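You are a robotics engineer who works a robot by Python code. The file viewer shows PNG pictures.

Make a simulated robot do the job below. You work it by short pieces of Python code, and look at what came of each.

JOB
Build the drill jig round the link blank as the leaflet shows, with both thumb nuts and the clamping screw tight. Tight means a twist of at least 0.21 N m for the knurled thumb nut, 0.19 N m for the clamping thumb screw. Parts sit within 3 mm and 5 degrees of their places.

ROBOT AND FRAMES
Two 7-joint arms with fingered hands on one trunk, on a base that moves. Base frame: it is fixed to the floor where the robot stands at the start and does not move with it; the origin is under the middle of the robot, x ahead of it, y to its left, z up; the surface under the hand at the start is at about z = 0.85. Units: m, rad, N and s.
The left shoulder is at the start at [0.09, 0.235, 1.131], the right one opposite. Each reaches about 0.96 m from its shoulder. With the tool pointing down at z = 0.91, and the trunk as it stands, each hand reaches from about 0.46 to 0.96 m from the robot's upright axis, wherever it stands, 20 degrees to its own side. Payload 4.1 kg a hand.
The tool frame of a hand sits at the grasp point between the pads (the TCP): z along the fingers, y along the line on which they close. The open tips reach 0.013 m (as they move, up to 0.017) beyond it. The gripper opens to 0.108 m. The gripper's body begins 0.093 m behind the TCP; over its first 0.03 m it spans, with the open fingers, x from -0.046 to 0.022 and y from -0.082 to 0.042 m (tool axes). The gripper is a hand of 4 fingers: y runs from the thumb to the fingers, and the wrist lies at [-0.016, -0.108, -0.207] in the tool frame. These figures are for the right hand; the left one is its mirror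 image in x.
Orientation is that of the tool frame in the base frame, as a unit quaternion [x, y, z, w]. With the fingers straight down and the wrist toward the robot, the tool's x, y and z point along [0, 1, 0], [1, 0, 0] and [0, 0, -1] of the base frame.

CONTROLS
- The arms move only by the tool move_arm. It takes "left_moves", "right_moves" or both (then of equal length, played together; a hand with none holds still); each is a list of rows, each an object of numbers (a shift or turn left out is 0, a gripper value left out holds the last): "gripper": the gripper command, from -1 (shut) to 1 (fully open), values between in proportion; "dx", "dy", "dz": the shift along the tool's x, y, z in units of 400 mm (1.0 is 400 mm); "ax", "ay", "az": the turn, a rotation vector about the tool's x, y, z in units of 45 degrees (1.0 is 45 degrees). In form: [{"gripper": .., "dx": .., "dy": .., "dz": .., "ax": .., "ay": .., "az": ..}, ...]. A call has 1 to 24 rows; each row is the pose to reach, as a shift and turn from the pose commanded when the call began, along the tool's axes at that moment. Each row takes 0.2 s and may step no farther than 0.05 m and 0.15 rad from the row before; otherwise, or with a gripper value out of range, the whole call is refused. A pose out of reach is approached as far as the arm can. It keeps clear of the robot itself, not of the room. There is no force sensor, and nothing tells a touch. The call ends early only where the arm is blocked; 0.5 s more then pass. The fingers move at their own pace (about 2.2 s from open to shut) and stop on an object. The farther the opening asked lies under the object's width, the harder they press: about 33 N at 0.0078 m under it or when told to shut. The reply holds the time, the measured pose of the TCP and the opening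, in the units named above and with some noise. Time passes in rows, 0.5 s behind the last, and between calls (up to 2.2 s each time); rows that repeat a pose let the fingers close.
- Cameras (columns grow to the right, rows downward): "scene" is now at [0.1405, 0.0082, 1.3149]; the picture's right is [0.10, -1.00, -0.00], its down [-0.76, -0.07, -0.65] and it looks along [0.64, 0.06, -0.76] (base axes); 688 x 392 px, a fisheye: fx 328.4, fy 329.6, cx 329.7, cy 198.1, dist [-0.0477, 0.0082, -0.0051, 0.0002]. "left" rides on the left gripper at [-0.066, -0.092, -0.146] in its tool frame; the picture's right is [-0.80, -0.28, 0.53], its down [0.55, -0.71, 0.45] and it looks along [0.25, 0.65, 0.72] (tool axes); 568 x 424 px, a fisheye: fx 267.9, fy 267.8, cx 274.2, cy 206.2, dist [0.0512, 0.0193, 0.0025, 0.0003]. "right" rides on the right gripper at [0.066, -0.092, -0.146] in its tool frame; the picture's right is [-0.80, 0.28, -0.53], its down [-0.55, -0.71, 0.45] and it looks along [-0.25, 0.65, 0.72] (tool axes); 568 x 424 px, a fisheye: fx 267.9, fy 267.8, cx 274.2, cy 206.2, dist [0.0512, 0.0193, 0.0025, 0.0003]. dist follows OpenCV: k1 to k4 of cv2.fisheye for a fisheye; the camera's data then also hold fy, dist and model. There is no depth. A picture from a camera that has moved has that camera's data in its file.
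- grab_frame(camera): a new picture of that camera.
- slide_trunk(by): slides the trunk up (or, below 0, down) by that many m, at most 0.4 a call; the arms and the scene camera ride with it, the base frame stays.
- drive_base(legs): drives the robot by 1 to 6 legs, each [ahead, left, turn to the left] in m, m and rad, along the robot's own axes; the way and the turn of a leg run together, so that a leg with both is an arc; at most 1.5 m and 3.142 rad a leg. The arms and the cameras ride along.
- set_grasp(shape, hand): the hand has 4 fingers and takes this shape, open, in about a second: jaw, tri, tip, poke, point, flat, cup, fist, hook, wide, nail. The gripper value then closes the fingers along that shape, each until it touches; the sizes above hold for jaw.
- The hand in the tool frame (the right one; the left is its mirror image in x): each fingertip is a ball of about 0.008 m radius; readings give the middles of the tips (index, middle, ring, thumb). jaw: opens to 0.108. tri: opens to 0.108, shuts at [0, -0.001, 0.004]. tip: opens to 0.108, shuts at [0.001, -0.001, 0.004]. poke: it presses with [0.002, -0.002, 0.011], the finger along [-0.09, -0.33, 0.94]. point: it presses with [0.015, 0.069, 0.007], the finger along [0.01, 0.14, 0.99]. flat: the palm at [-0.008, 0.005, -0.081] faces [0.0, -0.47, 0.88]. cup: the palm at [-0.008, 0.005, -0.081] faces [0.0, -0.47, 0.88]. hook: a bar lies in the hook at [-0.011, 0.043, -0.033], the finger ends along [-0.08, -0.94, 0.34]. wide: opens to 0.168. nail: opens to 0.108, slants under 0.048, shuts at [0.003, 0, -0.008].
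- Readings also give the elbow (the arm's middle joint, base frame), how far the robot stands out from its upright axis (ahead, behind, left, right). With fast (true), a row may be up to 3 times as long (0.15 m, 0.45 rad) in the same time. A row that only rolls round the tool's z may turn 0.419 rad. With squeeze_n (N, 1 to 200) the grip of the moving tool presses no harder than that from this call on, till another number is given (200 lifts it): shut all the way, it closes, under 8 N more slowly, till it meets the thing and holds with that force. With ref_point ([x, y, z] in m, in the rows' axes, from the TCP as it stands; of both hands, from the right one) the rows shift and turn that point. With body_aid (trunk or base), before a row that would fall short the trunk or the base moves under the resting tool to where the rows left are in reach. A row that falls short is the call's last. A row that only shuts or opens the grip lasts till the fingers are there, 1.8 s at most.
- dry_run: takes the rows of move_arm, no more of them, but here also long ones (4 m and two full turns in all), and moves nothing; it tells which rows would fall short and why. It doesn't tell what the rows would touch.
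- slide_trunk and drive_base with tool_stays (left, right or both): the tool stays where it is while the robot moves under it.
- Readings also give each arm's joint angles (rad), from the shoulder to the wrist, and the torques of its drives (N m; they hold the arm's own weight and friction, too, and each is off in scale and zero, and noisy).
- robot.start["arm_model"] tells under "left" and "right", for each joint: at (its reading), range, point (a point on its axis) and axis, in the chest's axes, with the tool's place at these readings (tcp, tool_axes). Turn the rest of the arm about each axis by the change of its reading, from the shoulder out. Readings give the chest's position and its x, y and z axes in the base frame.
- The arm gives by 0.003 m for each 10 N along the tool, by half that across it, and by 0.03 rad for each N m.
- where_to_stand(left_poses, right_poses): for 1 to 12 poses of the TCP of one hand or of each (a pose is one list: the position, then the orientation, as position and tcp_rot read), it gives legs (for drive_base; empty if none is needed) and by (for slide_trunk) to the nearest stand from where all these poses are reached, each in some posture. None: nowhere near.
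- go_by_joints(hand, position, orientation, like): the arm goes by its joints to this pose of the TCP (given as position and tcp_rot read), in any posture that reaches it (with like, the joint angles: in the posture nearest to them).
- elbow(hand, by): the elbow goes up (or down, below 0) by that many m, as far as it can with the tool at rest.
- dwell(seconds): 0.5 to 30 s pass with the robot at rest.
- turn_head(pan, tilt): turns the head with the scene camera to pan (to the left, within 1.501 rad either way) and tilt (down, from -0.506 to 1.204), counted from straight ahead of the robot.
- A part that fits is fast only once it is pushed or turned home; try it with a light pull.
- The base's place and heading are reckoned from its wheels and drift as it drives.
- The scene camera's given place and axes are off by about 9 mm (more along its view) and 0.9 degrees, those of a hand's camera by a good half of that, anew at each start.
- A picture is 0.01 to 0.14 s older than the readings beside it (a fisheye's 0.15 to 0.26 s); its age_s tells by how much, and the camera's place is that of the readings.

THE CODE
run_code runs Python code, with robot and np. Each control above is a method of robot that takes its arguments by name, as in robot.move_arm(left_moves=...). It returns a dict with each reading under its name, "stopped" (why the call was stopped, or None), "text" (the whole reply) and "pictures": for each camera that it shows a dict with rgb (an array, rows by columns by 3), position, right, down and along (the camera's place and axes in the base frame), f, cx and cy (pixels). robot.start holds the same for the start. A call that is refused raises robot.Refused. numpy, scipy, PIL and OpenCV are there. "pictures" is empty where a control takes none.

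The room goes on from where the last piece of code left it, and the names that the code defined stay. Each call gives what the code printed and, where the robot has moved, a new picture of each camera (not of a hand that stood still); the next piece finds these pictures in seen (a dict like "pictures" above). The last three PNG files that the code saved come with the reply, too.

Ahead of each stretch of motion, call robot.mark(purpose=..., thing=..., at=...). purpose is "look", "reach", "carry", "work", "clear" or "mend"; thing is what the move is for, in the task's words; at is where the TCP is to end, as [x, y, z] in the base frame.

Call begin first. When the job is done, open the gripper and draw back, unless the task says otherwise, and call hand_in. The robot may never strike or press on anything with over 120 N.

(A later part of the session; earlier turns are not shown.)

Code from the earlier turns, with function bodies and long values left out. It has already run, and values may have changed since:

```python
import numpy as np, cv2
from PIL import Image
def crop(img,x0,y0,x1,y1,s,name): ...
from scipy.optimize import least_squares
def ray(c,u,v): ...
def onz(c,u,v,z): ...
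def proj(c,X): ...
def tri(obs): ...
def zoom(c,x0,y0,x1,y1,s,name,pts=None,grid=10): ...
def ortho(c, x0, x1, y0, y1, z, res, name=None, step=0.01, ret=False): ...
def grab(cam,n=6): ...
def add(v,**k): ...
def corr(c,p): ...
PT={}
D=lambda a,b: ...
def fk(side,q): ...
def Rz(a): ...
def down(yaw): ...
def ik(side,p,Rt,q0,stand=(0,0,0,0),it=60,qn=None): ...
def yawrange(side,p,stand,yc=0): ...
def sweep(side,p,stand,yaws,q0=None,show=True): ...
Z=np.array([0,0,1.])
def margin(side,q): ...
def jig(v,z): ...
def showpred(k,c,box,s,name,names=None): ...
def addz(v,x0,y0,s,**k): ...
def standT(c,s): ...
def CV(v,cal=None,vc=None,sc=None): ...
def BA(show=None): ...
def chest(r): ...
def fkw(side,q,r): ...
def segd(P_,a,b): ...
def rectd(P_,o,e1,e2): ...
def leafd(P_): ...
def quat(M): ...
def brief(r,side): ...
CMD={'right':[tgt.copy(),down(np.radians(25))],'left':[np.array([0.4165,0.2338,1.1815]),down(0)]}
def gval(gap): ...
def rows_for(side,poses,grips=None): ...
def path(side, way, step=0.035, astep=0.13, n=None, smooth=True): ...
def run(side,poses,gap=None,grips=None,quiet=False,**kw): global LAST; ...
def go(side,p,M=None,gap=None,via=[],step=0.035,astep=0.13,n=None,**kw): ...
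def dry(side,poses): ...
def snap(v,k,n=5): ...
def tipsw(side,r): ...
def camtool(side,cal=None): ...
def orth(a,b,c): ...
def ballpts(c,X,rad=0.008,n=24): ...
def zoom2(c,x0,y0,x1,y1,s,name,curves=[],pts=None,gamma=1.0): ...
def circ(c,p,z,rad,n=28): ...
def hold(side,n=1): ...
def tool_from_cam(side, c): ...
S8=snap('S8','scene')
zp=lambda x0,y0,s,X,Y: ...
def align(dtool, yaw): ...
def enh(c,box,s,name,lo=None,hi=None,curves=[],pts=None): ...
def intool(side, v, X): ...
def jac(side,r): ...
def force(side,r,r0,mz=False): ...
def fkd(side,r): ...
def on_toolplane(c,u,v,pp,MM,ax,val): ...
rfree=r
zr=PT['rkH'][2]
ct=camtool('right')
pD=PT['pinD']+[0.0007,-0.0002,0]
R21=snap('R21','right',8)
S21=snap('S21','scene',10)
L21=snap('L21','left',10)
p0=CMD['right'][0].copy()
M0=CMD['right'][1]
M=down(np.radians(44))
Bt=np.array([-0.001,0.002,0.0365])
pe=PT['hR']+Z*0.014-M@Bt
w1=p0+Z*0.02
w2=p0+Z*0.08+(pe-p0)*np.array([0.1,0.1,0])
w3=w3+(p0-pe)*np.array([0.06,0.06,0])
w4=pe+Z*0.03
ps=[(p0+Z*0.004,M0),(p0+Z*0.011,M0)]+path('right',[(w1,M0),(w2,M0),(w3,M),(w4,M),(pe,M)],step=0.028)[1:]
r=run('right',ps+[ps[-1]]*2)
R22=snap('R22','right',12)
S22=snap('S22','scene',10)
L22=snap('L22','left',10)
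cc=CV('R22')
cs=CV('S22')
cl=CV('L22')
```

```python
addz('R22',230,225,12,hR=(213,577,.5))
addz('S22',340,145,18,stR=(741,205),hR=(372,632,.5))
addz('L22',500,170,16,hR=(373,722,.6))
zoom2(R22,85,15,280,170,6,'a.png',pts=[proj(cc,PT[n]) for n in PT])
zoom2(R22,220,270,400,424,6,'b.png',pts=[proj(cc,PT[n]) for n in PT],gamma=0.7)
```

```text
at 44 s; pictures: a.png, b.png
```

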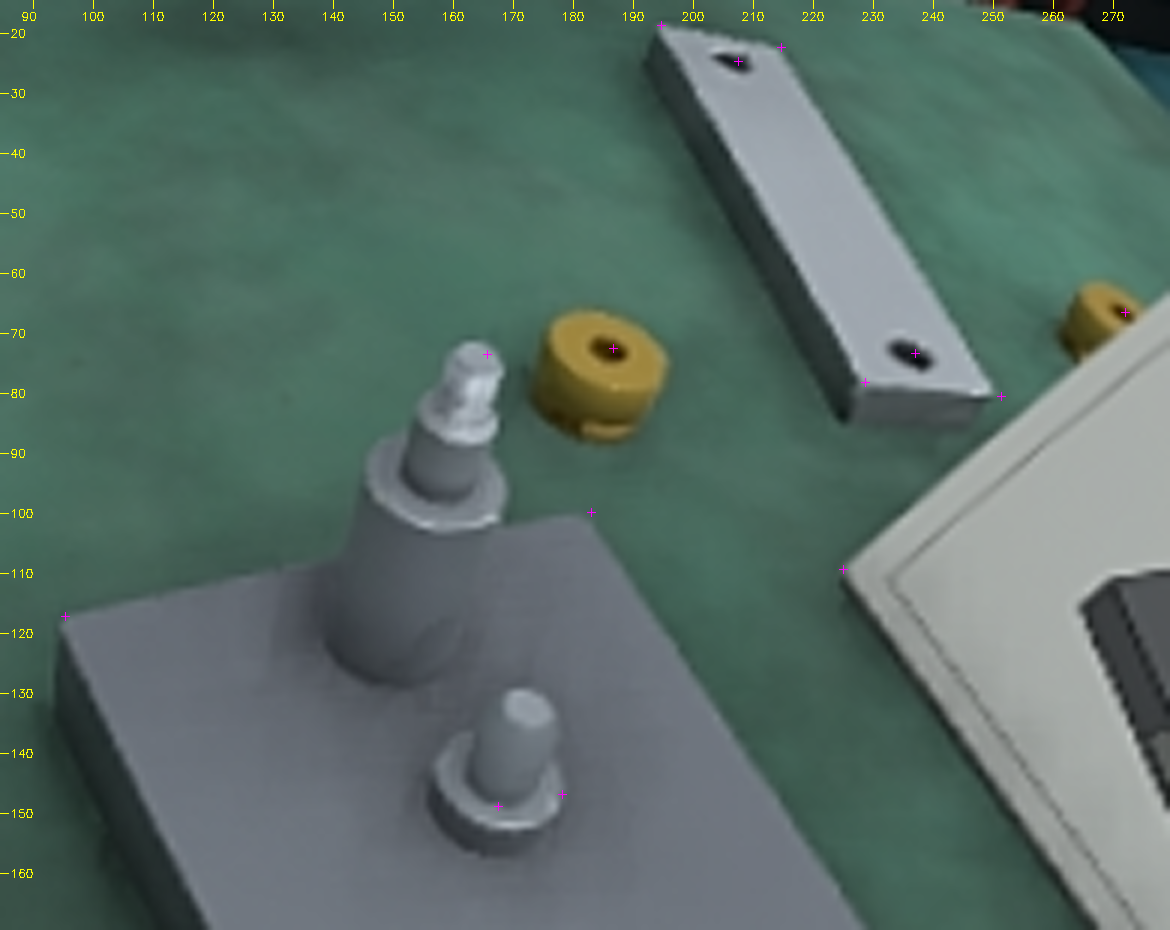

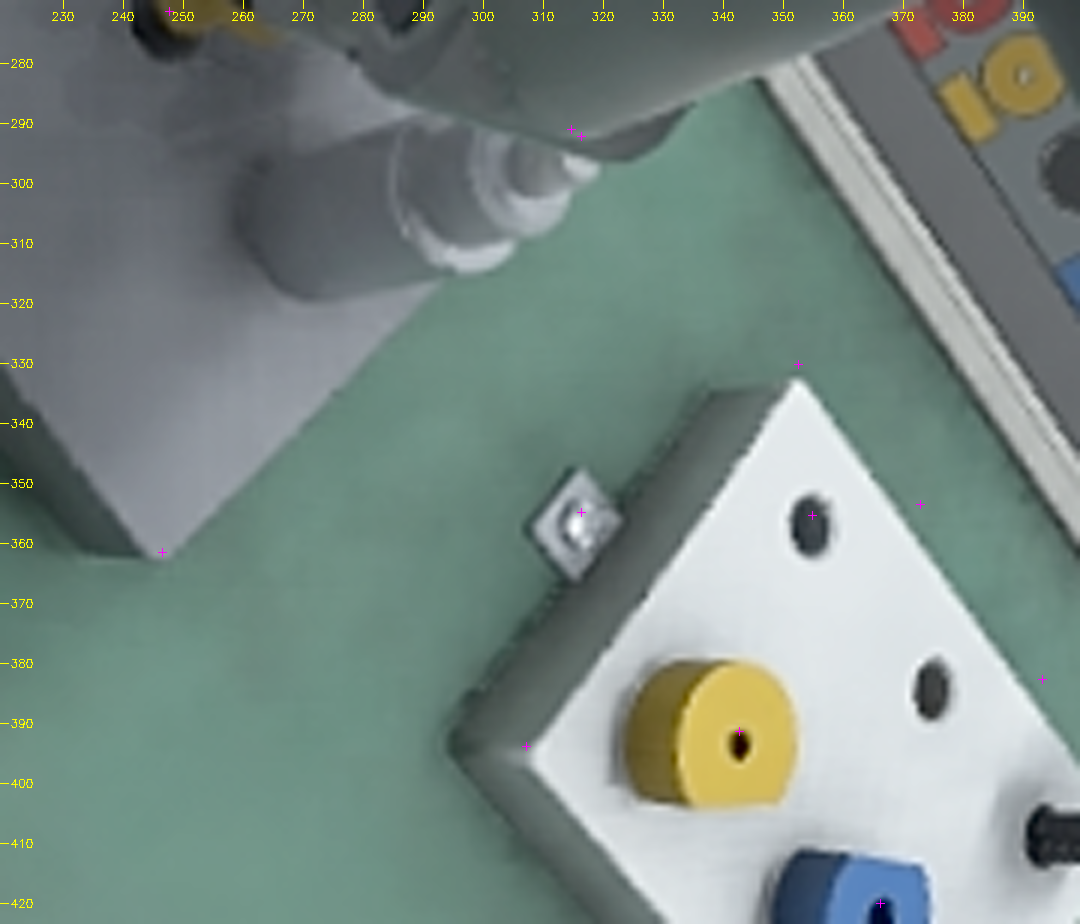

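```python
addz('R22',85,15,6,stL=(473,354),p1=(528,708),nutN=(608,349),lkR=(911,355),lkL=(733,62),bNL=(60,620),bFL=(586,514),lfBL=(841,570))
addz('R22',220,270,6,bNR=(158,566,.5),rkH=(811,526),yel=(739,745),rkFL=(797,375))
BA(['hL','hR','p1','stL','stR'])
ct=camtool('right'); cc=CV('R22');cs=CV('S22');cl=CV('L22')
B,e=tri([(cc,251.0,269.3),(cl,524.7,213.8),(cs,360.3,176.3)]); print('B',B,e,intool('right','R22',B))
B2,e=tri([(cc,251.0,269.3),(cs,360.3,176.3)]); print('B2',B2,e,intool('right','R22',B2))
print('hole',PT['hR'],intool('right','R22',PT['hR']))
d=ray(cl,528.5,198); o=cl['position']; 
for L_ in(0.038,):
    ts=np.linspace(0.3,0.6,3001); Ps=o+ts[:,None]*d; dist=np.linalg.norm(Ps-B,axis=1); 
    k=np.where((dist[:-1]-L_)*(dist[1:]-L_)<0)[0]
    for i in k: print('top',Ps[i],intool('right','R22',Ps[i]),proj(cc,Ps[i]),proj(cs,Ps[i]))
for z in(0.034,0.036,0.038): print(z,onz(ct,251,269.3,z))
X,e=tri([(cl,545,204.5),(cs,371,156.5)]); print('thumb IP',intool('right','R22',X),e,'stud',intool('right','R22',PT['stR']))
def circ3(c,p,n,rad,k=28):
    n=n/np.linalg.norm(n); a=np.cross(n,[0.1,1,0.03]); a/=np.linalg.norm(a); b=np.cross(n,a); t=np.linspace(0,2*np.pi,k,endpoint=False)[:,None]
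    return proj(c,p+rad*(np.cos(t)*a+np.sin(t)*b))
b=onz(ct,251,269.3,0.036)
dd=np.array([0.03,-0.1,1.0]); dd/=np.linalg.norm(dd)
zoom2(R22,235,245,285,290,20,'a.png',[circ3(ct,b,dd,0.005),circ3(ct,b-dd*0.014,dd,0.01)],gamma=0.6)
```

```text
rms 0.4946856463310798
scene [ 13.9  -6.6   8.7 -10.2   0.2  -2.7] [1.6 1.7 1.6 2.5 2.2 1.8]
right [ 0.1 -0.5 -7.  -3.5 -7.  -5.5] [0.6 0.7 1.2 1.6 1.5 1.5]
left [ 2.7  1.8  0.2 -3.1  3.8  1.5] [1.5 1.3 1.7 2.6 3.1 2.2]
stand 1 [-0.7  2.1  0.9]
hL [0.3732 0.0686 0.8726] [0.8 0.7 1.2]
hR [ 0.4122 -0.0605  0.8726] [0.8 0.6 1.2]
p1 [0.3734 0.0695 0.8963] [0.9 0.8 1.4]
stL [0.3621 0.1041 0.932 ] [0.9 0.7 1.2]
stR [ 0.4228 -0.0958  0.9319] [0.7 0.6 1.1]
B [ 0.4095 -0.0594  0.8839] [array([-1.1, -0.1]), array([ 0.1, -1. ]), array([-0.3,  0.2])] [0.0001 0.0017 0.0393]
B2 [ 0.4107 -0.0598  0.8835] [array([-0. ,  0.2]), array([-0.1, -0. ])] [-0.0011  0.0022  0.0398]
hole [ 0.4122 -0.0605  0.8726] [-0.0026  0.0028  0.0506]
top [ 0.416  -0.0614  0.9213] [-0.0058  0.0048  0.0019] [281.984  256.0474] [362.4812 160.8683]
top [ 0.4275 -0.0902  0.8708] [-0.0346 -0.0069  0.0524] [272.175  300.0033] [374.5949 175.7459]
0.034 [ 0.001  -0.0006  0.034 ]
0.036 [0.0003 0.0004 0.036 ]
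0.038 [-0.0004  0.0014  0.038 ]
thumb IP [ 0.0049 -0.0161 -0.0234] [array([ 2.4, -6.6]), array([-4.1,  3.1])] stud [-0.0351 -0.0143 -0.0087]
at 44 s; pictures: a.png
```

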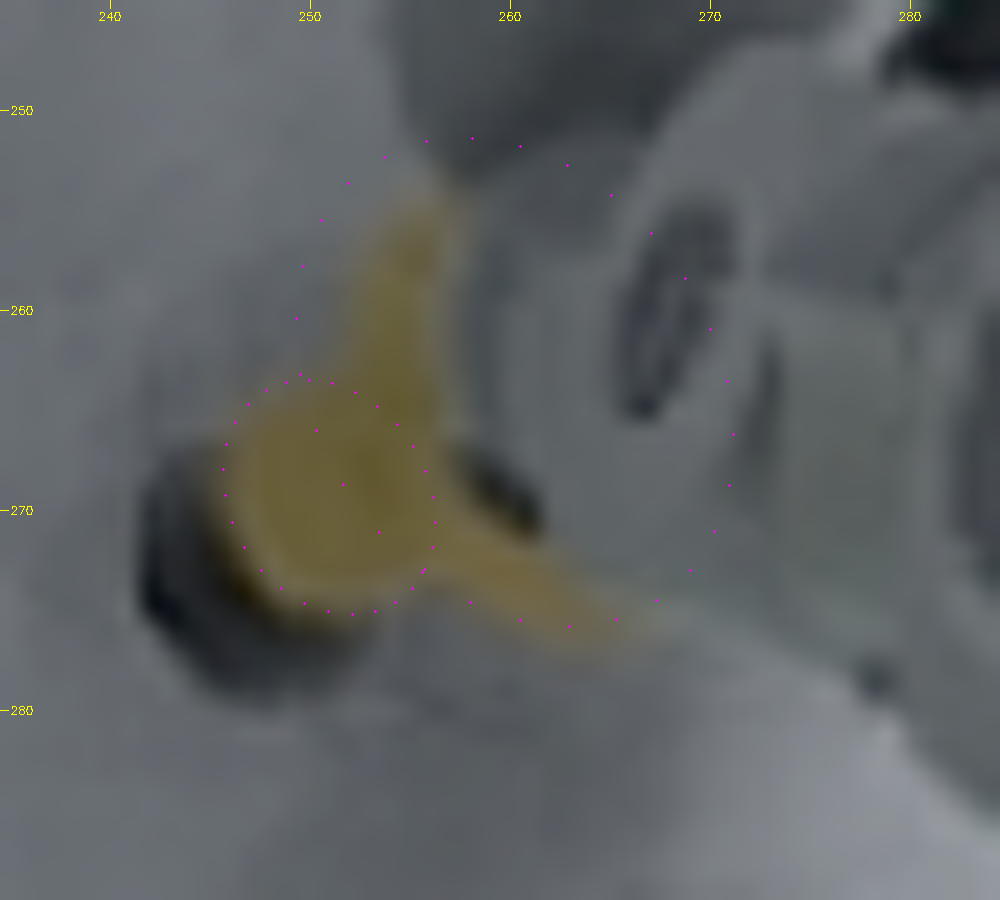

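```python
b=onz(ct,251,269.3,0.039); print(b,onz(ct,262.6,265,0.0245))
M0=CMD['right'][1]; p0=CMD['right'][0]
h=intool('right','R22',PT['hR'])
hole_cmd=p0+M0@h
M=align([0.15,-0.04,1],np.radians(44))
pe=hole_cmd+Z*0.0025-M@b
ps=path('right',[(pe,M)],n=3)
r=run('right',ps+[ps[-1]]*2); brief(r,'right'); rfree=r
R23=snap('R23','right',12); S23=snap('S23','scene',10); L23=snap('L23','left',10)
cc=CV('R23');cs=CV('S23');cl=CV('L23')
zoom2(R23,235,245,285,290,20,'a.png',[circ(cc,PT['hR'],PT['hR'][2],0.006)],gamma=0.6)
zoom2(S23,340,145,395,195,18,'b.png',pts=[proj(cs,PT[n]) for n in PT],gamma=0.7)
zoom2(L23,500,170,560,230,16,'c.png',pts=[proj(cl,PT[n]) for n in PT],gamma=0.7)
```

```text
[-0.0007  0.0019  0.039 ] [-0.0032  0.0029  0.0245]
t 45.8 stop None cmd [ 0.4069 -0.0585  0.9134] read-cmd mm [ 0.8  0.9 -0.4] mrad [ 0.7  2.2 -3.3] gap 0.0002 tq [18.98, 6.13, 9.9, 2.55, -1.43, 0.86, -0.03]
t 45.8 stopped None pos [0.4077, -0.0576, 0.913] rot [0.391, 0.917, -0.011, 0.075] gap 0.0002 
 q [1.178, 0.794, -1.292, 2.126, 0.698, -1.154, 0.89] tq [18.98, 6.13, 9.9, 2.55, -1.43, 0.86, -0.03] 
 tips [[0.0088, 0.004, 0.0036], [-0.0086, 0.0098, 0.0065], [-0.0271, 0.001, 0.0003], [0.0024, -0.0033, 0.0022]] elbow [0.2188, -0.4579, 1.1041]
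at 46 s; pictures: scene, right, a.png, b.png, c.png
```

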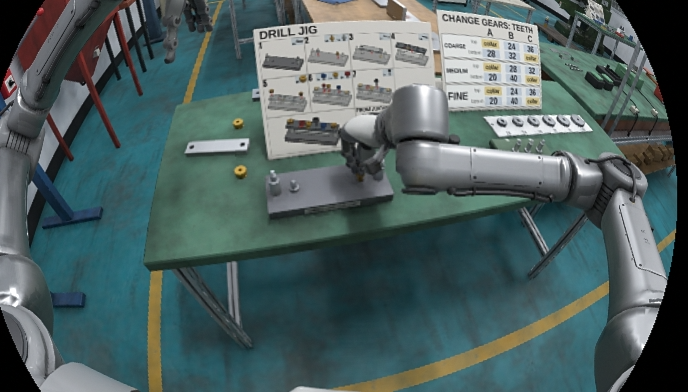

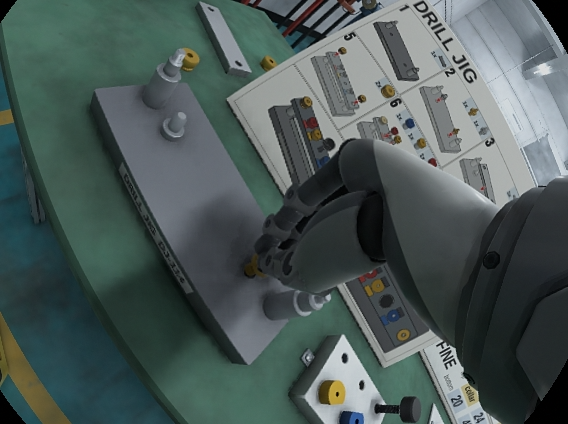

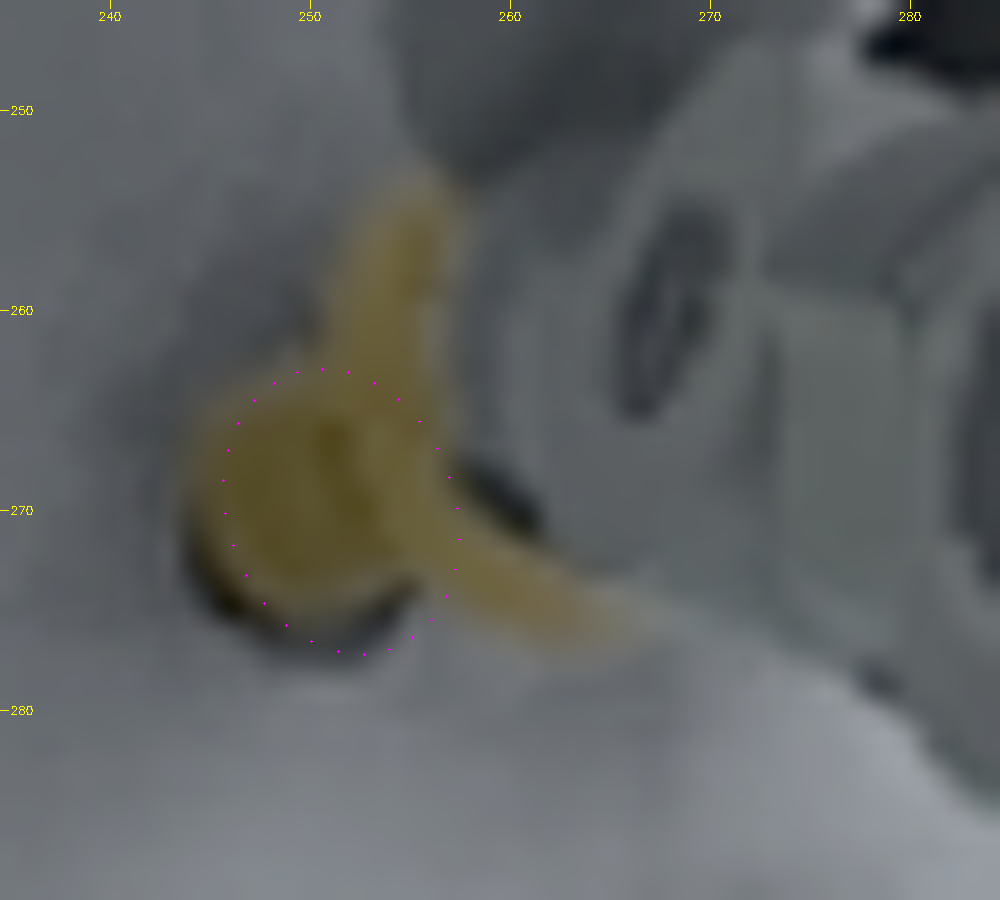

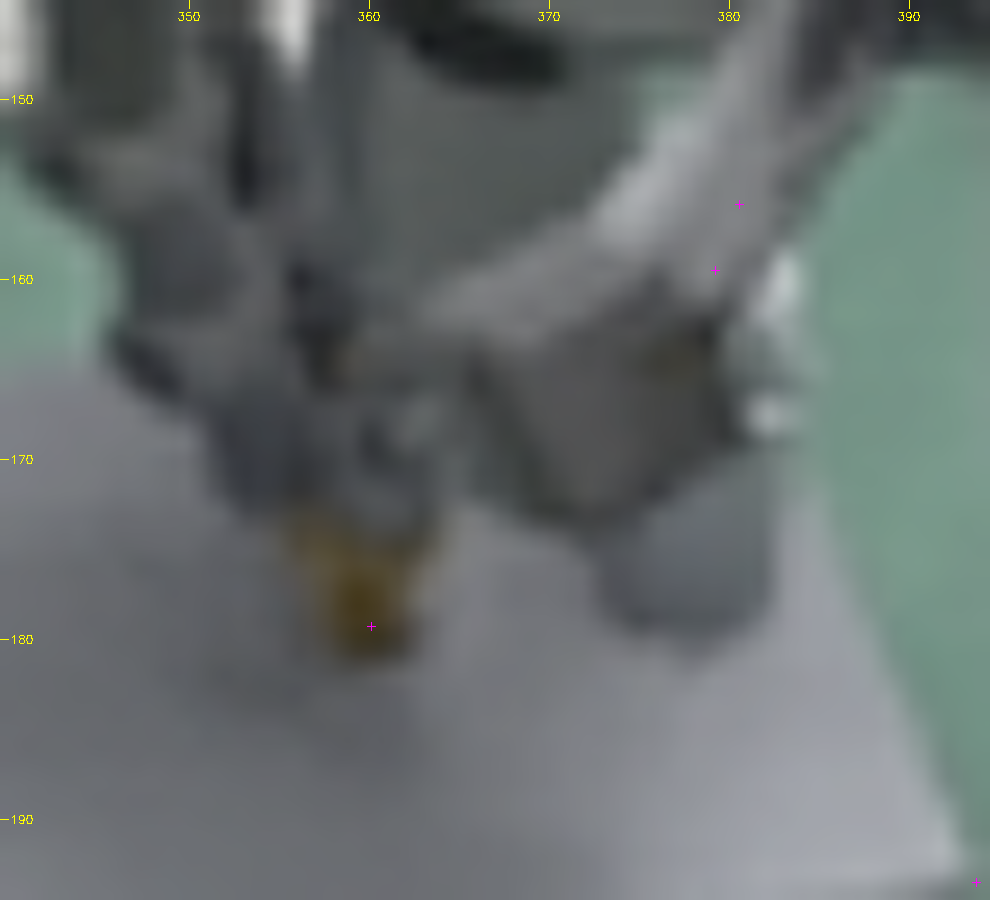

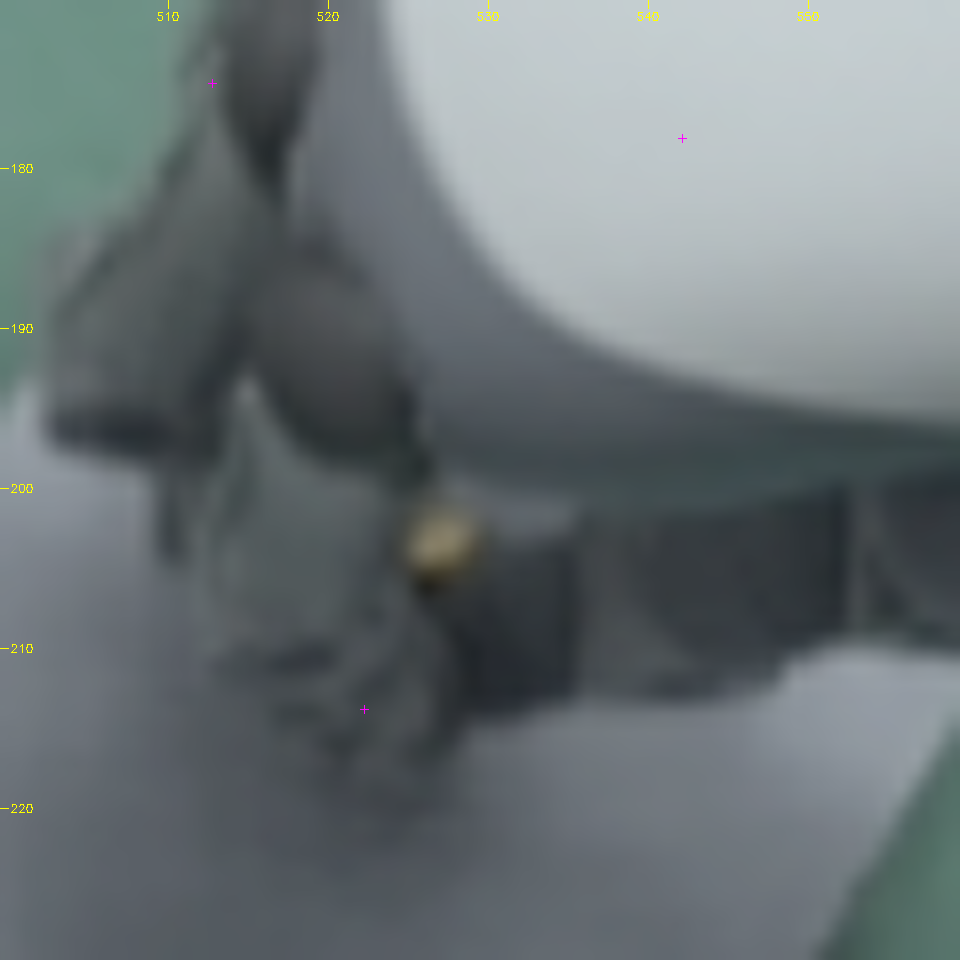

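```python
M=CMD['right'][1]; p0=CMD['right'][0].copy()
def ray_to_height(side,u,v,dz):
    # point on the hand camera's ray whose world height relative to the TCP is dz; world-axes offset from the TCP
    t=camtool(side); M=CMD[side][1]; o=M@t['position']; d=M@ray(t,u,v); return o+d*(dz-o[2])/d[2]
dzb=(M@b)[2]
hh=ray_to_height('right',249.6,271.2,dzb-0.0025); bb=ray_to_height('right',249.5,268.8,dzb-0.0005); print(hh-bb)
d=hh-bb; d[2]=0
robot.mark(purpose='work',thing='diamond locating pin',at=[0.408,-0.06,0.9])
r=run('right',[(p0+d+Z*z,M) for z in(-0.0005,-0.003,-0.006,-0.009,-0.011)]); brief(r,'right'); print('F',force('right',r,rfree))
R24=snap('R24','right',8); S24=snap('S24','scene',8); cc=CV('R24')
zoom2(R24,235,245,285,290,20,'a.png',[circ(cc,PT['hR'],PT['hR'][2],0.006)],gamma=0.6)
zoom2(S24,340,145,395,195,18,'b.png',pts=[proj(CV('S24'),PT[n]) for n in PT],gamma=0.7)
```

```text
[ 0.0009 -0.0019 -0.002 ]
t 47.2 stop None cmd [ 0.4078 -0.0604  0.9024] read-cmd mm [ 0.2  0.3 -1.4] mrad [ 0.7  2.2 -3.3] gap 0.0002 tq [18.6, 5.81, 9.07, 2.09, -1.44, 0.62, 0.07]
t 47.2 stopped None pos [0.408, -0.0601, 0.901] rot [0.391, 0.917, -0.011, 0.075] gap 0.0002 
 q [1.159, 0.791, -1.299, 2.115, 0.677, -1.141, 0.885] tq [18.6, 5.81, 9.07, 2.09, -1.44, 0.62, 0.07] 
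 tips [[0.0088, 0.004, 0.0036], [-0.0086, 0.0098, 0.0065], [-0.0271, 0.001, 0.0003], [0.0024, -0.0033, 0.0022]] elbow [0.214, -0.4605, 1.0978]
F [-0.8  0.2  1.3]
at 47 s; pictures: scene, right, a.png, b.png
```

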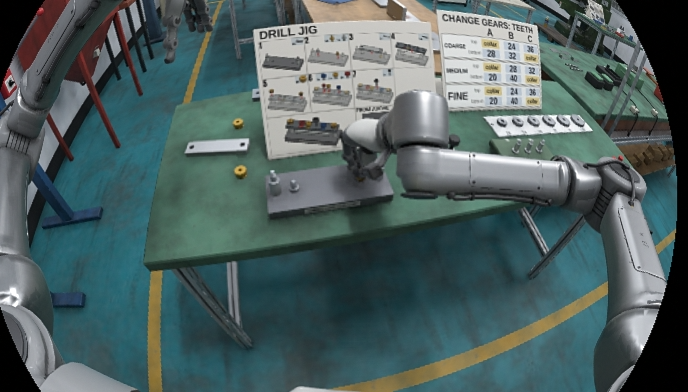

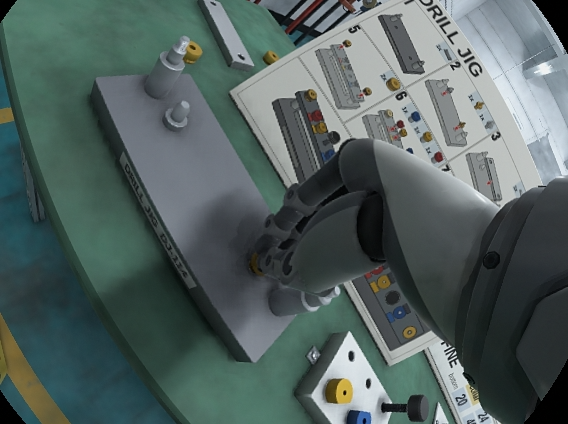

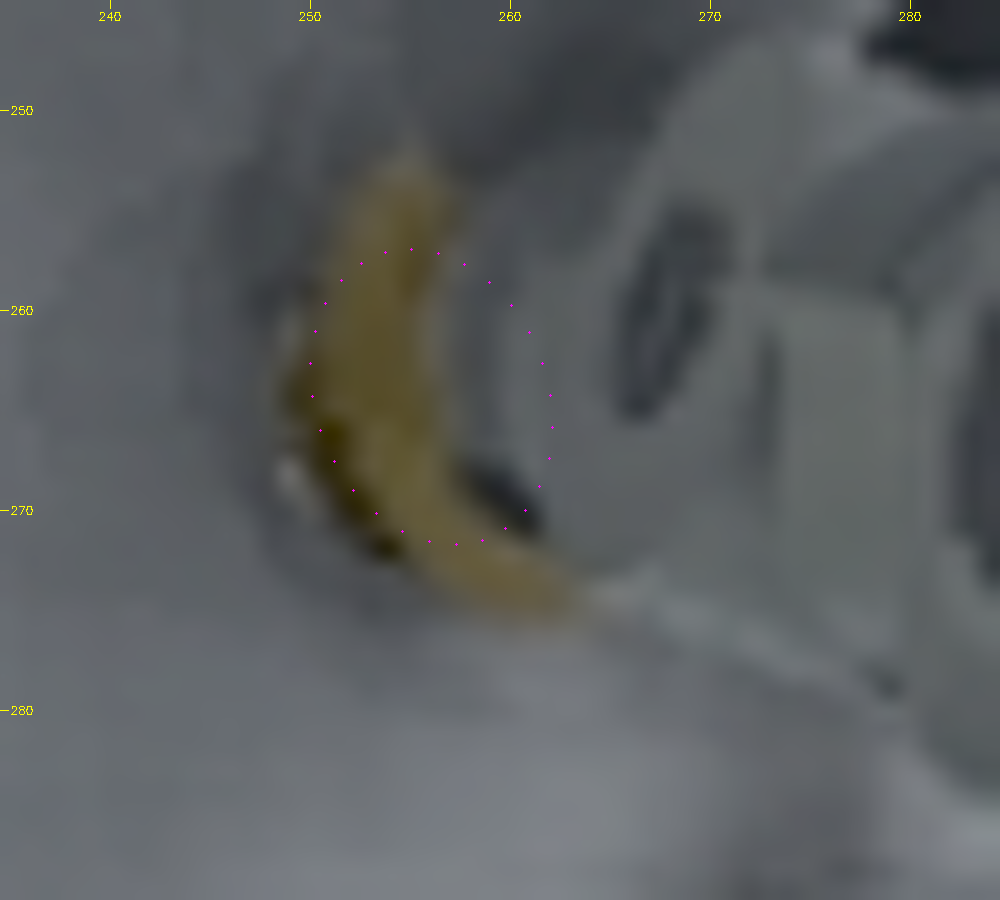

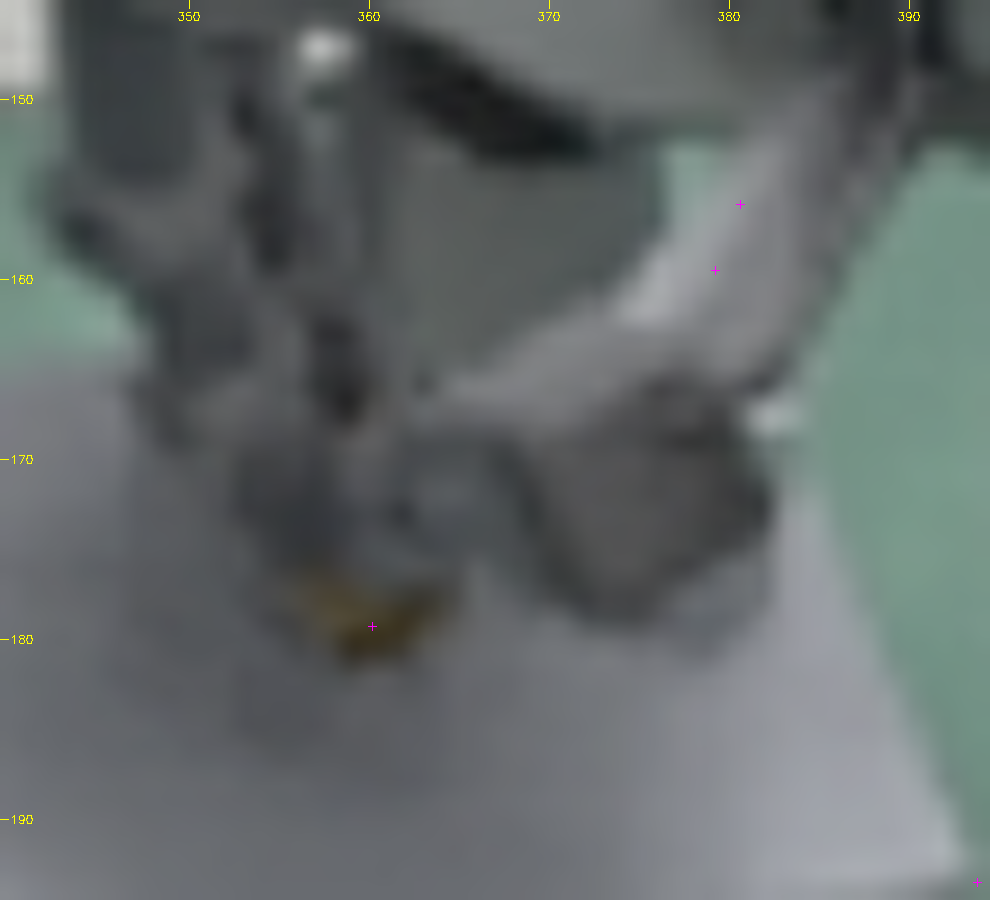

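```python
p0=CMD['right'][0].copy(); M0=CMD['right'][1]
M=down(np.radians(52)); p=PT['hR']-M[:,1]*0.001+[0,0,0]; p[2]=0.902
ps=[(p0,M0)]*3+path('right',[(p,M)],n=3)+[(p,M)]*2
r=run('right',ps,gap=0.032); brief(r,'right'); rfree=r
R25=snap('R25','right',14); S25=snap('S25','scene',10); L25=snap('L25','left',12)
cc=CV('R25');cs=CV('S25');cl=CV('L25'); zb=PT['hR'][2]; hR=PT['hR']
zoom2(R25,230,235,295,300,15,'a.png',[circ(cc,hR,zb,0.01),circ(cc,hR,zb+0.008,0.01)],gamma=0.7)
zoom2(S25,340,155,385,195,20,'b.png',[circ(cs,hR,zb,0.01,12),circ(cs,hR,zb+0.024,0.003,6)],gamma=0.7)
zoom2(L25,505,185,550,230,20,'c.png',[circ(cl,hR,zb,0.01,12),circ(cl,hR,zb+0.024,0.003,6)],gamma=0.7)
```

```text
t 50.3 stop None cmd [ 0.4116 -0.0613  0.902 ] read-cmd mm [ 0.8  0.6 -0.1] mrad [-2.5 -1.2  1.4] gap 0.031 tq [19.5, 6.78, 9.69, 1.71, -1.24, 0.96, 0.02]
t 50.3 stopped None pos [0.4124, -0.0607, 0.9019] rot [0.325, 0.946, -0.001, 0.001] gap 0.031 
 q [1.197, 0.838, -1.283, 2.033, 0.984, -0.946, 0.653] tq [19.5, 6.78, 9.69, 1.71, -1.24, 0.96, 0.02] 
 tips [[0.0073, 0.024, 0.0052], [-0.0099, 0.0235, 0.0042], [-0.0266, 0.0244, -0.0003], [-0.0016, -0.0238, 0.0032]] elbow [0.2164, -0.4696, 1.1196]
at 50 s; pictures: scene, right, a.png, b.png, c.png
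```

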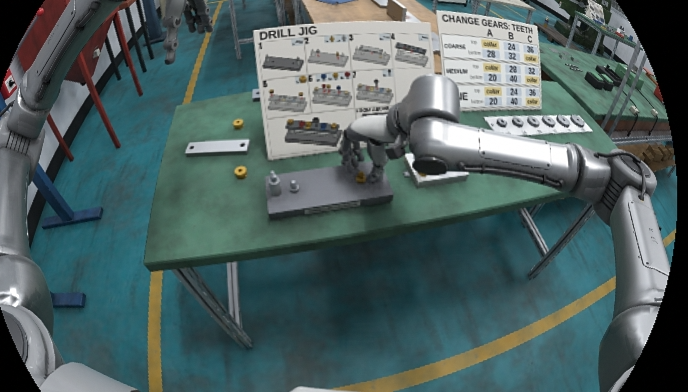

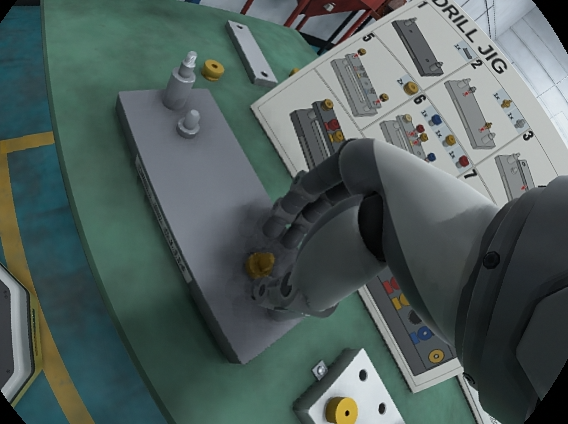

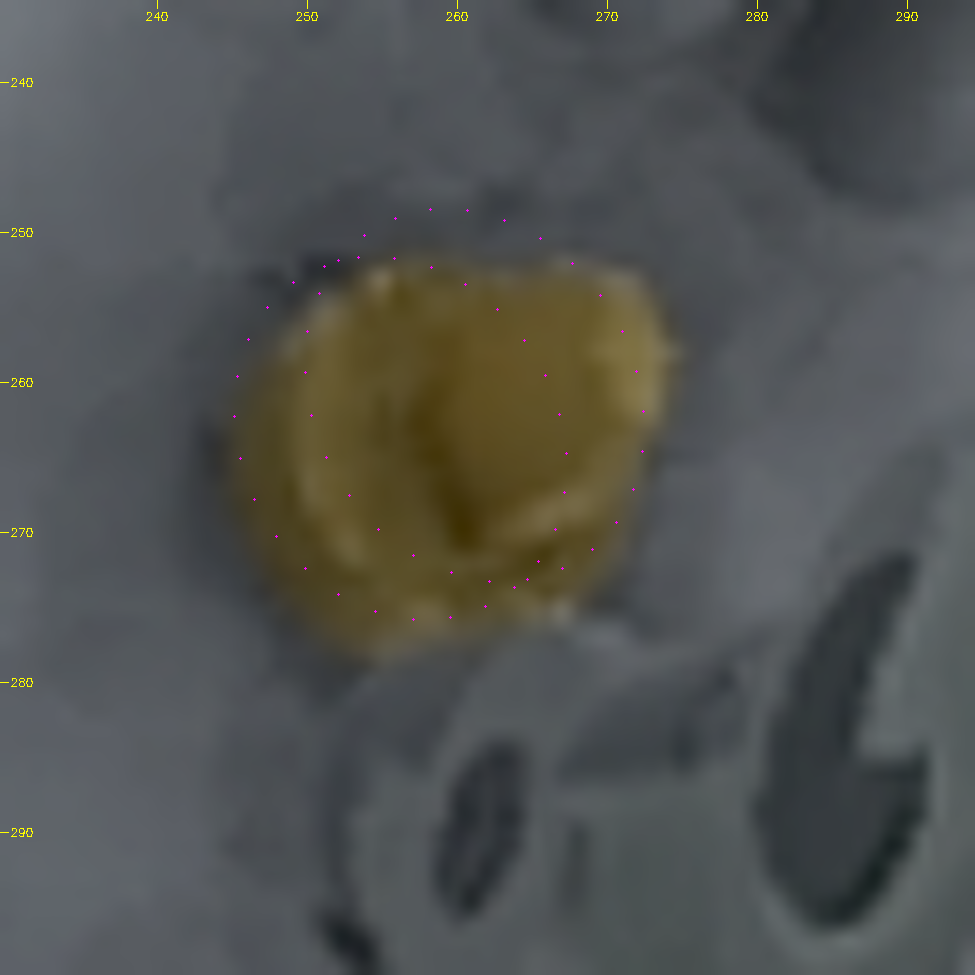

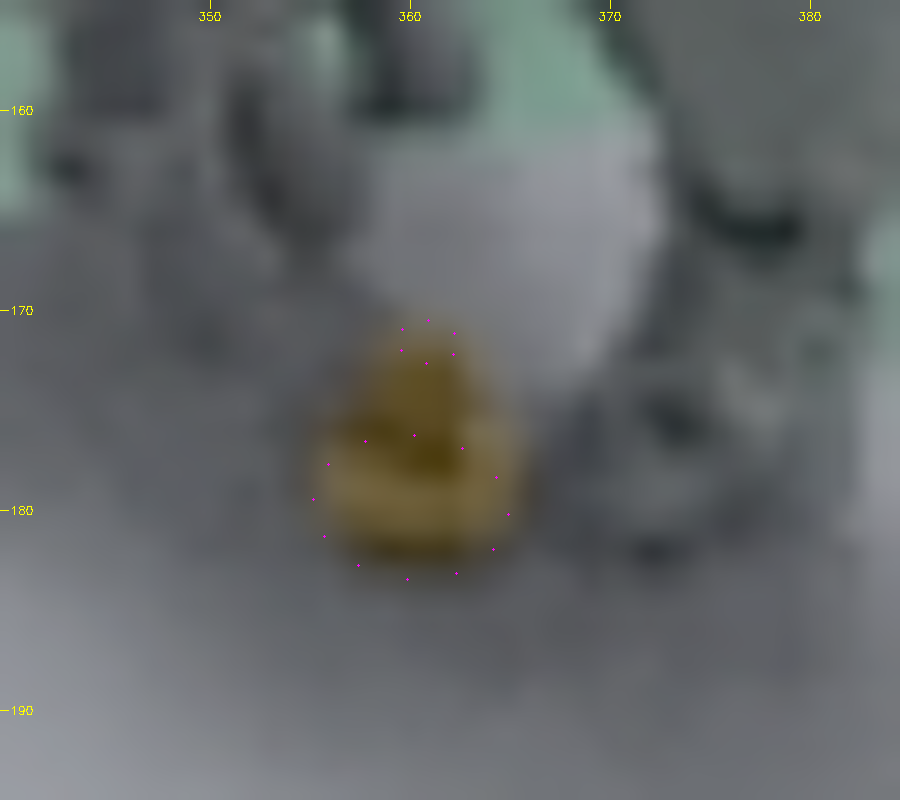

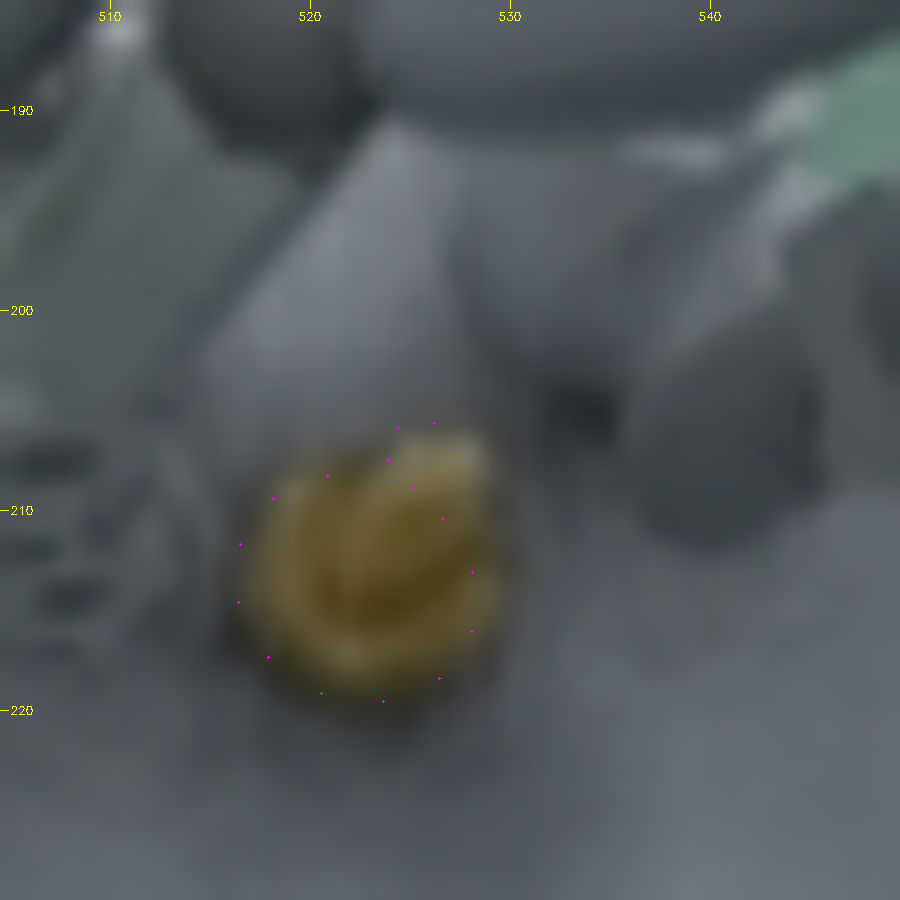

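```python
from scipy.ndimage import gaussian_filter
import time
def rays(c,u,v):
    x=(u-c['cx'])/c['f']; y=(v-c['cy'])/c['fy']; td=np.hypot(x,y); k=c['dist']; th=td.copy()
    for i in range(8):
        th-=(th*(1+k[0]*th**2+k[1]*th**4+k[2]*th**6+k[3]*th**8)-td)/(1+3*k[0]*th**2+5*k[1]*th**4+7*k[2]*th**6+9*k[3]*th**8)
    s=np.sin(th)/np.maximum(td,1e-9)
    return (x*s)[...,None]*c['right']+(y*s)[...,None]*c['down']+np.cos(th)[...,None]*c['along']
class PinView:
    def __init__(s,v,base,ss=3,excl=None):
        s.c=CV(v); s.v=v; s.base=np.array(base); s.ss=ss
        q=np.r_[circ(s.c,base,base[2],0.0135),circ(s.c,base,base[2]+0.027,0.008)]
        s.x0,s.y0=np.floor(q.min(0)).astype(int); s.x1,s.y1=np.ceil(q.max(0)).astype(int)+1
        s.img=s.c['rgb'][s.y0:s.y1,s.x0:s.x1].astype(float); s.h,s.w=s.img.shape[:2]
        uu,vv=np.meshgrid(s.x0-0.5+(np.arange(s.w*ss)+0.5)/ss,s.y0-0.5+(np.arange(s.h*ss)+0.5)/ss)
        d=rays(s.c,uu,vv); s.sl=d[...,:2]/d[...,2:]; o=(s.c['position']-s.base)*1000
        s.p0=o[:2]-s.sl*o[2]   # xy at height 0, mm
        m=np.zeros((s.h,s.w),np.uint8); cv2.fillConvexPoly(m,cv2.convexHull(np.round(q-[s.x0,s.y0]).astype(np.int32)),1); s.mask=m>0
        if excl is not None:
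            U_,V_=np.meshgrid(np.arange(s.x0,s.x1),np.arange(s.y0,s.y1)); s.mask&=~excl(U_,V_)
        s.px=np.linalg.norm(o)/s.c['f']/ss
    def layers(s,sh,hd,off):
        a,b,n,z1,st,H,rc,hc=sh
        p0=s.p0-off[:2]-s.sl*0; p0=p0+s.sl*off[2] if len(off)>2 else p0
        ch,shn=np.cos(hd),np.sin(hd)
        def g(z):
            p=p0+s.sl*z; x=p[...,0]*ch+p[...,1]*shn; y=-p[...,0]*shn+p[...,1]*ch
            sc=1 if z<z1 else 1-(1-st)*((z-z1)/(H-z1))**1.5
            G=((np.abs(x)/a/sc)**n+(np.abs(y)/b/sc)**n)**(1/n); r_=np.hypot(x,y)
            return r_*(1-1/np.maximum(G,1e-6)),x/a,y/b
        cov=lambda d:np.clip(0.5-d/(s.px*1.5),0,1)
        top=cov(g(H)[0]); best=np.full(top.shape,1e9); acc=top.copy(); cx=np.zeros_like(top);sx=cx.copy();c2=cx.copy();s2=cx.copy();zz=cx.copy();z2=cx.copy()
        for z in np.linspace(H,hc,26)[1:]:
            d,x,y=g(z); cvv=np.maximum(cov(d),acc); w=cvv-acc; acc=cvv; an=np.arctan2(y,x)
            t=(z-hc)/(H-hc)
            cx+=w*np.cos(an);sx+=w*np.sin(an);c2+=w*np.cos(2*an);s2+=w*np.sin(2*an);zz+=w*t;z2+=w*t*t
        side=acc-top
        p=p0+s.sl*hc; rr=np.hypot(p[...,0],p[...,1]); ctp=np.maximum(cov(rr-rc),acc)-acc; acc=acc+ctp
        zc=np.clip(-(p0*s.sl).sum(-1)/(s.sl**2).sum(-1),0,hc); pc=p0+s.sl*zc[...,None]
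        cs_=np.maximum(cov(np.hypot(pc[...,0],pc[...,1])-rc),acc)-acc; acc=acc+cs_; bg=1-acc
        X,Y=p[...,0]/10,p[...,1]/10; X0,Y0=p0[...,0]/10,p0[...,1]/10
        L=[top,side,cx,sx,c2,s2,zz,z2,ctp,ctp*X,ctp*Y,ctp*(X*X+Y*Y),cs_,cs_*X0,cs_*Y0,bg,bg*X0,bg*Y0,bg*X0*Y0,bg*X0**2,bg*Y0**2]
        L=np.stack(L,-1); L=gaussian_filter(L,(0.6*s.ss,0.6*s.ss,0))
        return L.reshape(s.h,s.ss,s.w,s.ss,-1).mean((1,3))
    def res(s,sh,hd,off,show=False):
        L=s.layers(sh,hd,off); A=L[s.mask]; B=s.img[s.mask]
        co=np.linalg.solve(A.T@A+1e-3*np.eye(A.shape[1]),A.T@B)
        if show: return L@co
        return (A@co-B).ravel()/8
thumbx=lambda U_,V_:V_>274.5
baseD=np.r_[pD[:2],zr]
PV=[PinView('R3',baseD),PinView('R8',baseD,excl=lambda U_,V_:V_<289+(U_-283)*0.45),PinView('R15',baseD),PinView('R17',baseD,excl=lambda U_,V_:(V_>274.5)|(V_<250)),PinView('R1',baseD),PinView('R2',baseD)]
sh0=np.array([6,3,1.5,19,0.6,24,10,8.]); t0=time.time()
def f(x):
    sh=x[:8]; return np.concatenate([v.res(sh,x[8],x[9+2*i:11+2*i]) for i,v in enumerate(PV)]+[(sh-sh0)/np.array([.3,1,.5,2,.2,.5,.2,.5])*3])
x0=np.r_[sh0,np.radians(70),np.zeros(2*len(PV))]+1e-3
s=least_squares(f,x0,diff_step=None,x_scale=1,loss='soft_l1',max_nfev=10,jac='2-point'); print(time.time()-t0,s.x[:8],np.degrees(s.x[8]),s.x[9:],s.cost)
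SH=s.x[:8].copy()
def montage(items,name,h=300):
    ims=[]
    for a,b in items:
        k=h/a.shape[0]; ims.append(np.vstack([cv2.resize(np.clip(z,0,255).astype(np.uint8),(int(a.shape[1]*k),h),interpolation=cv2.INTER_CUBIC) for z in(a,b)]))
    Image.fromarray(np.hstack(ims)).save(name)
montage([(v.img,v.res(SH,s.x[8],s.x[9+2*i:11+2*i],True)) for i,v in enumerate(PV)],'a.png',250)
```

```text
45.15008044242859 [ 5.791   2.9761  2.8004 18.9933  0.6519 23.696   9.9924  7.5719] 77.34505030083223 [ 0.703  -0.8415  0.6665 -0.9113  1.363  -2.0116  0.7855 -0.8707  0.1685 -1.0467  0.5773 -0.8339] 4887.894841415417
at 50 s; pictures: a.png
```

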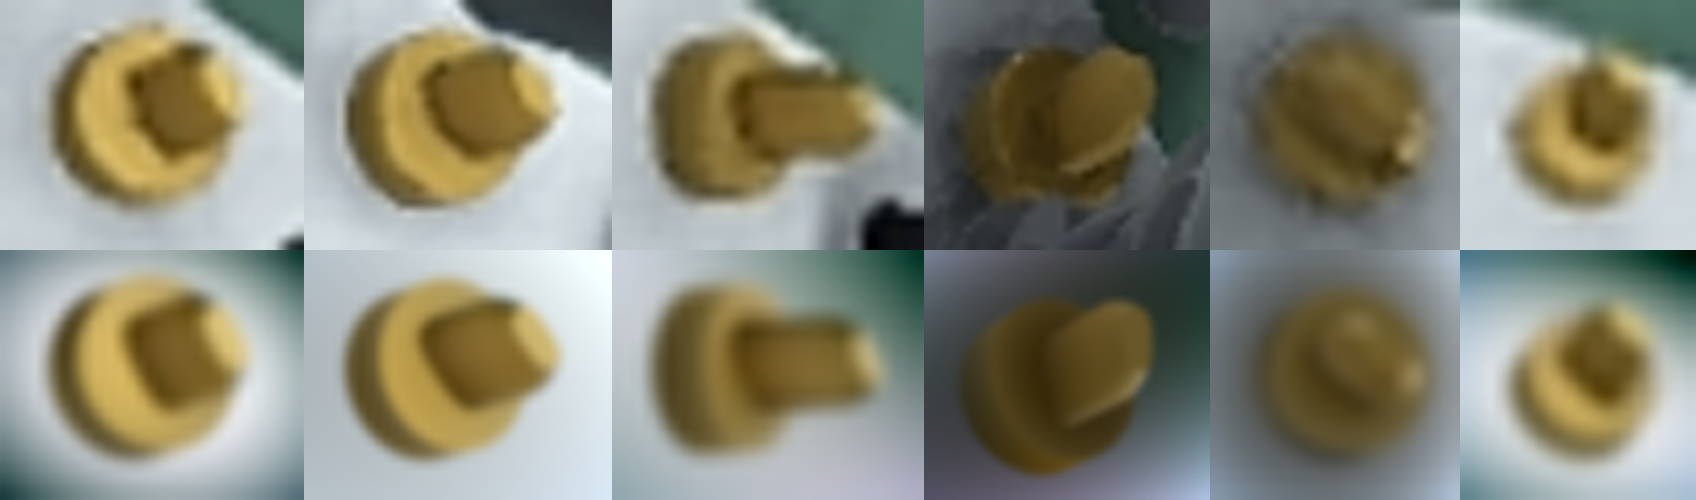

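```python
def fithead(v,h0,sh=None,off0=(0,0),usez=False):
    sh=SH if sh is None else sh
    x0=np.r_[np.radians(h0),off0]+1e-3
    if usez: x0=np.r_[x0,1e-3]
    s=least_squares(lambda x:v.res(sh,x[0],x[1:]),x0,loss='soft_l1',max_nfev=15,x_scale=[0.1]+[1]*(len(x0)-1))
    return np.degrees(s.x[0]),s.x[1:],s.cost
for v in PV: print(v.v,[np.round(np.r_[h,o,c],2) for h,o,c in(fithead(v,h0,off0=(0.7,-0.9)) for h0 in(60,90))])
v16=PinView('R16',baseD); print('R16',fithead(v16,70,off0=(0.7,-0.9)))
v18=PinView('R18',baseD,excl=lambda U_,V_:(V_>262.5)|(V_<248)); print('R18',fithead(v18,70,off0=(0.7,-0.9)))
addz('R25',0,0,1,) 
JV=[PinView('R25',hR+[-0.001,-0.0015,0],excl=lambda U_,V_:V_>275),PinView('L25',hR+[-0.001,-0.001,0]),PinView('S25',hR)]
out=[]
for v in JV:
    rs=[fithead(v,h0) for h0 in(40,80)]; print(v.v,[np.round(np.r_[h,o,c],2) for h,o,c in rs]); h,o,c=min(rs,key=lambda t:t[2]); out.append((v.img,v.res(SH,np.radians(h),o,True)))
montage(out,'a.png',400)
```

```text
R3 [array([  79.16,    0.71,   -0.85, 1392.26]), array([  79.19,    0.71,   -0.85, 1392.27])]
R8 [array([ 73.47,   0.68,  -0.89, 670.83]), array([ 73.48,   0.68,  -0.89, 670.83])]
R15 [array([  84.02,    1.33,   -2.07, 1046.51]), array([  84.02,    1.33,   -2.07, 1046.51])]
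R17 [array([  79.93,    0.81,   -0.83, 1034.63]), array([  80.07,    0.82,   -0.83, 1034.61])]
R1 [array([ 79.43,   0.12,  -1.07, 251.39]), array([ 79.27,   0.12,  -1.09, 251.37])]
R2 [array([ 85.56,   0.54,  -0.89, 450.65]), array([ 84.86,   0.52,  -0.89, 450.6 ])]
R16 (np.float64(72.43079891591162), array([ 0.1203, -0.9113]), np.float64(1547.6841909105865))
R18 (np.float64(79.51246183136678), array([0.1292, 0.2166]), np.float64(413.1282894502421))
R25 [array([ 79.06,  -0.11,  -0.97, 410.3 ]), array([ 78.92,  -0.11,  -0.97, 410.3 ])]
L25 [array([ 46.21,  -0.34,   0.79, 125.81]), array([ 93.18,  -0.41,   1.44, 114.32])]
S25 [array([61.4 ,  0.51,  0.59, 66.58]), array([61.63,  0.52,  0.59, 66.58])]
at 50 s; pictures: a.png
```

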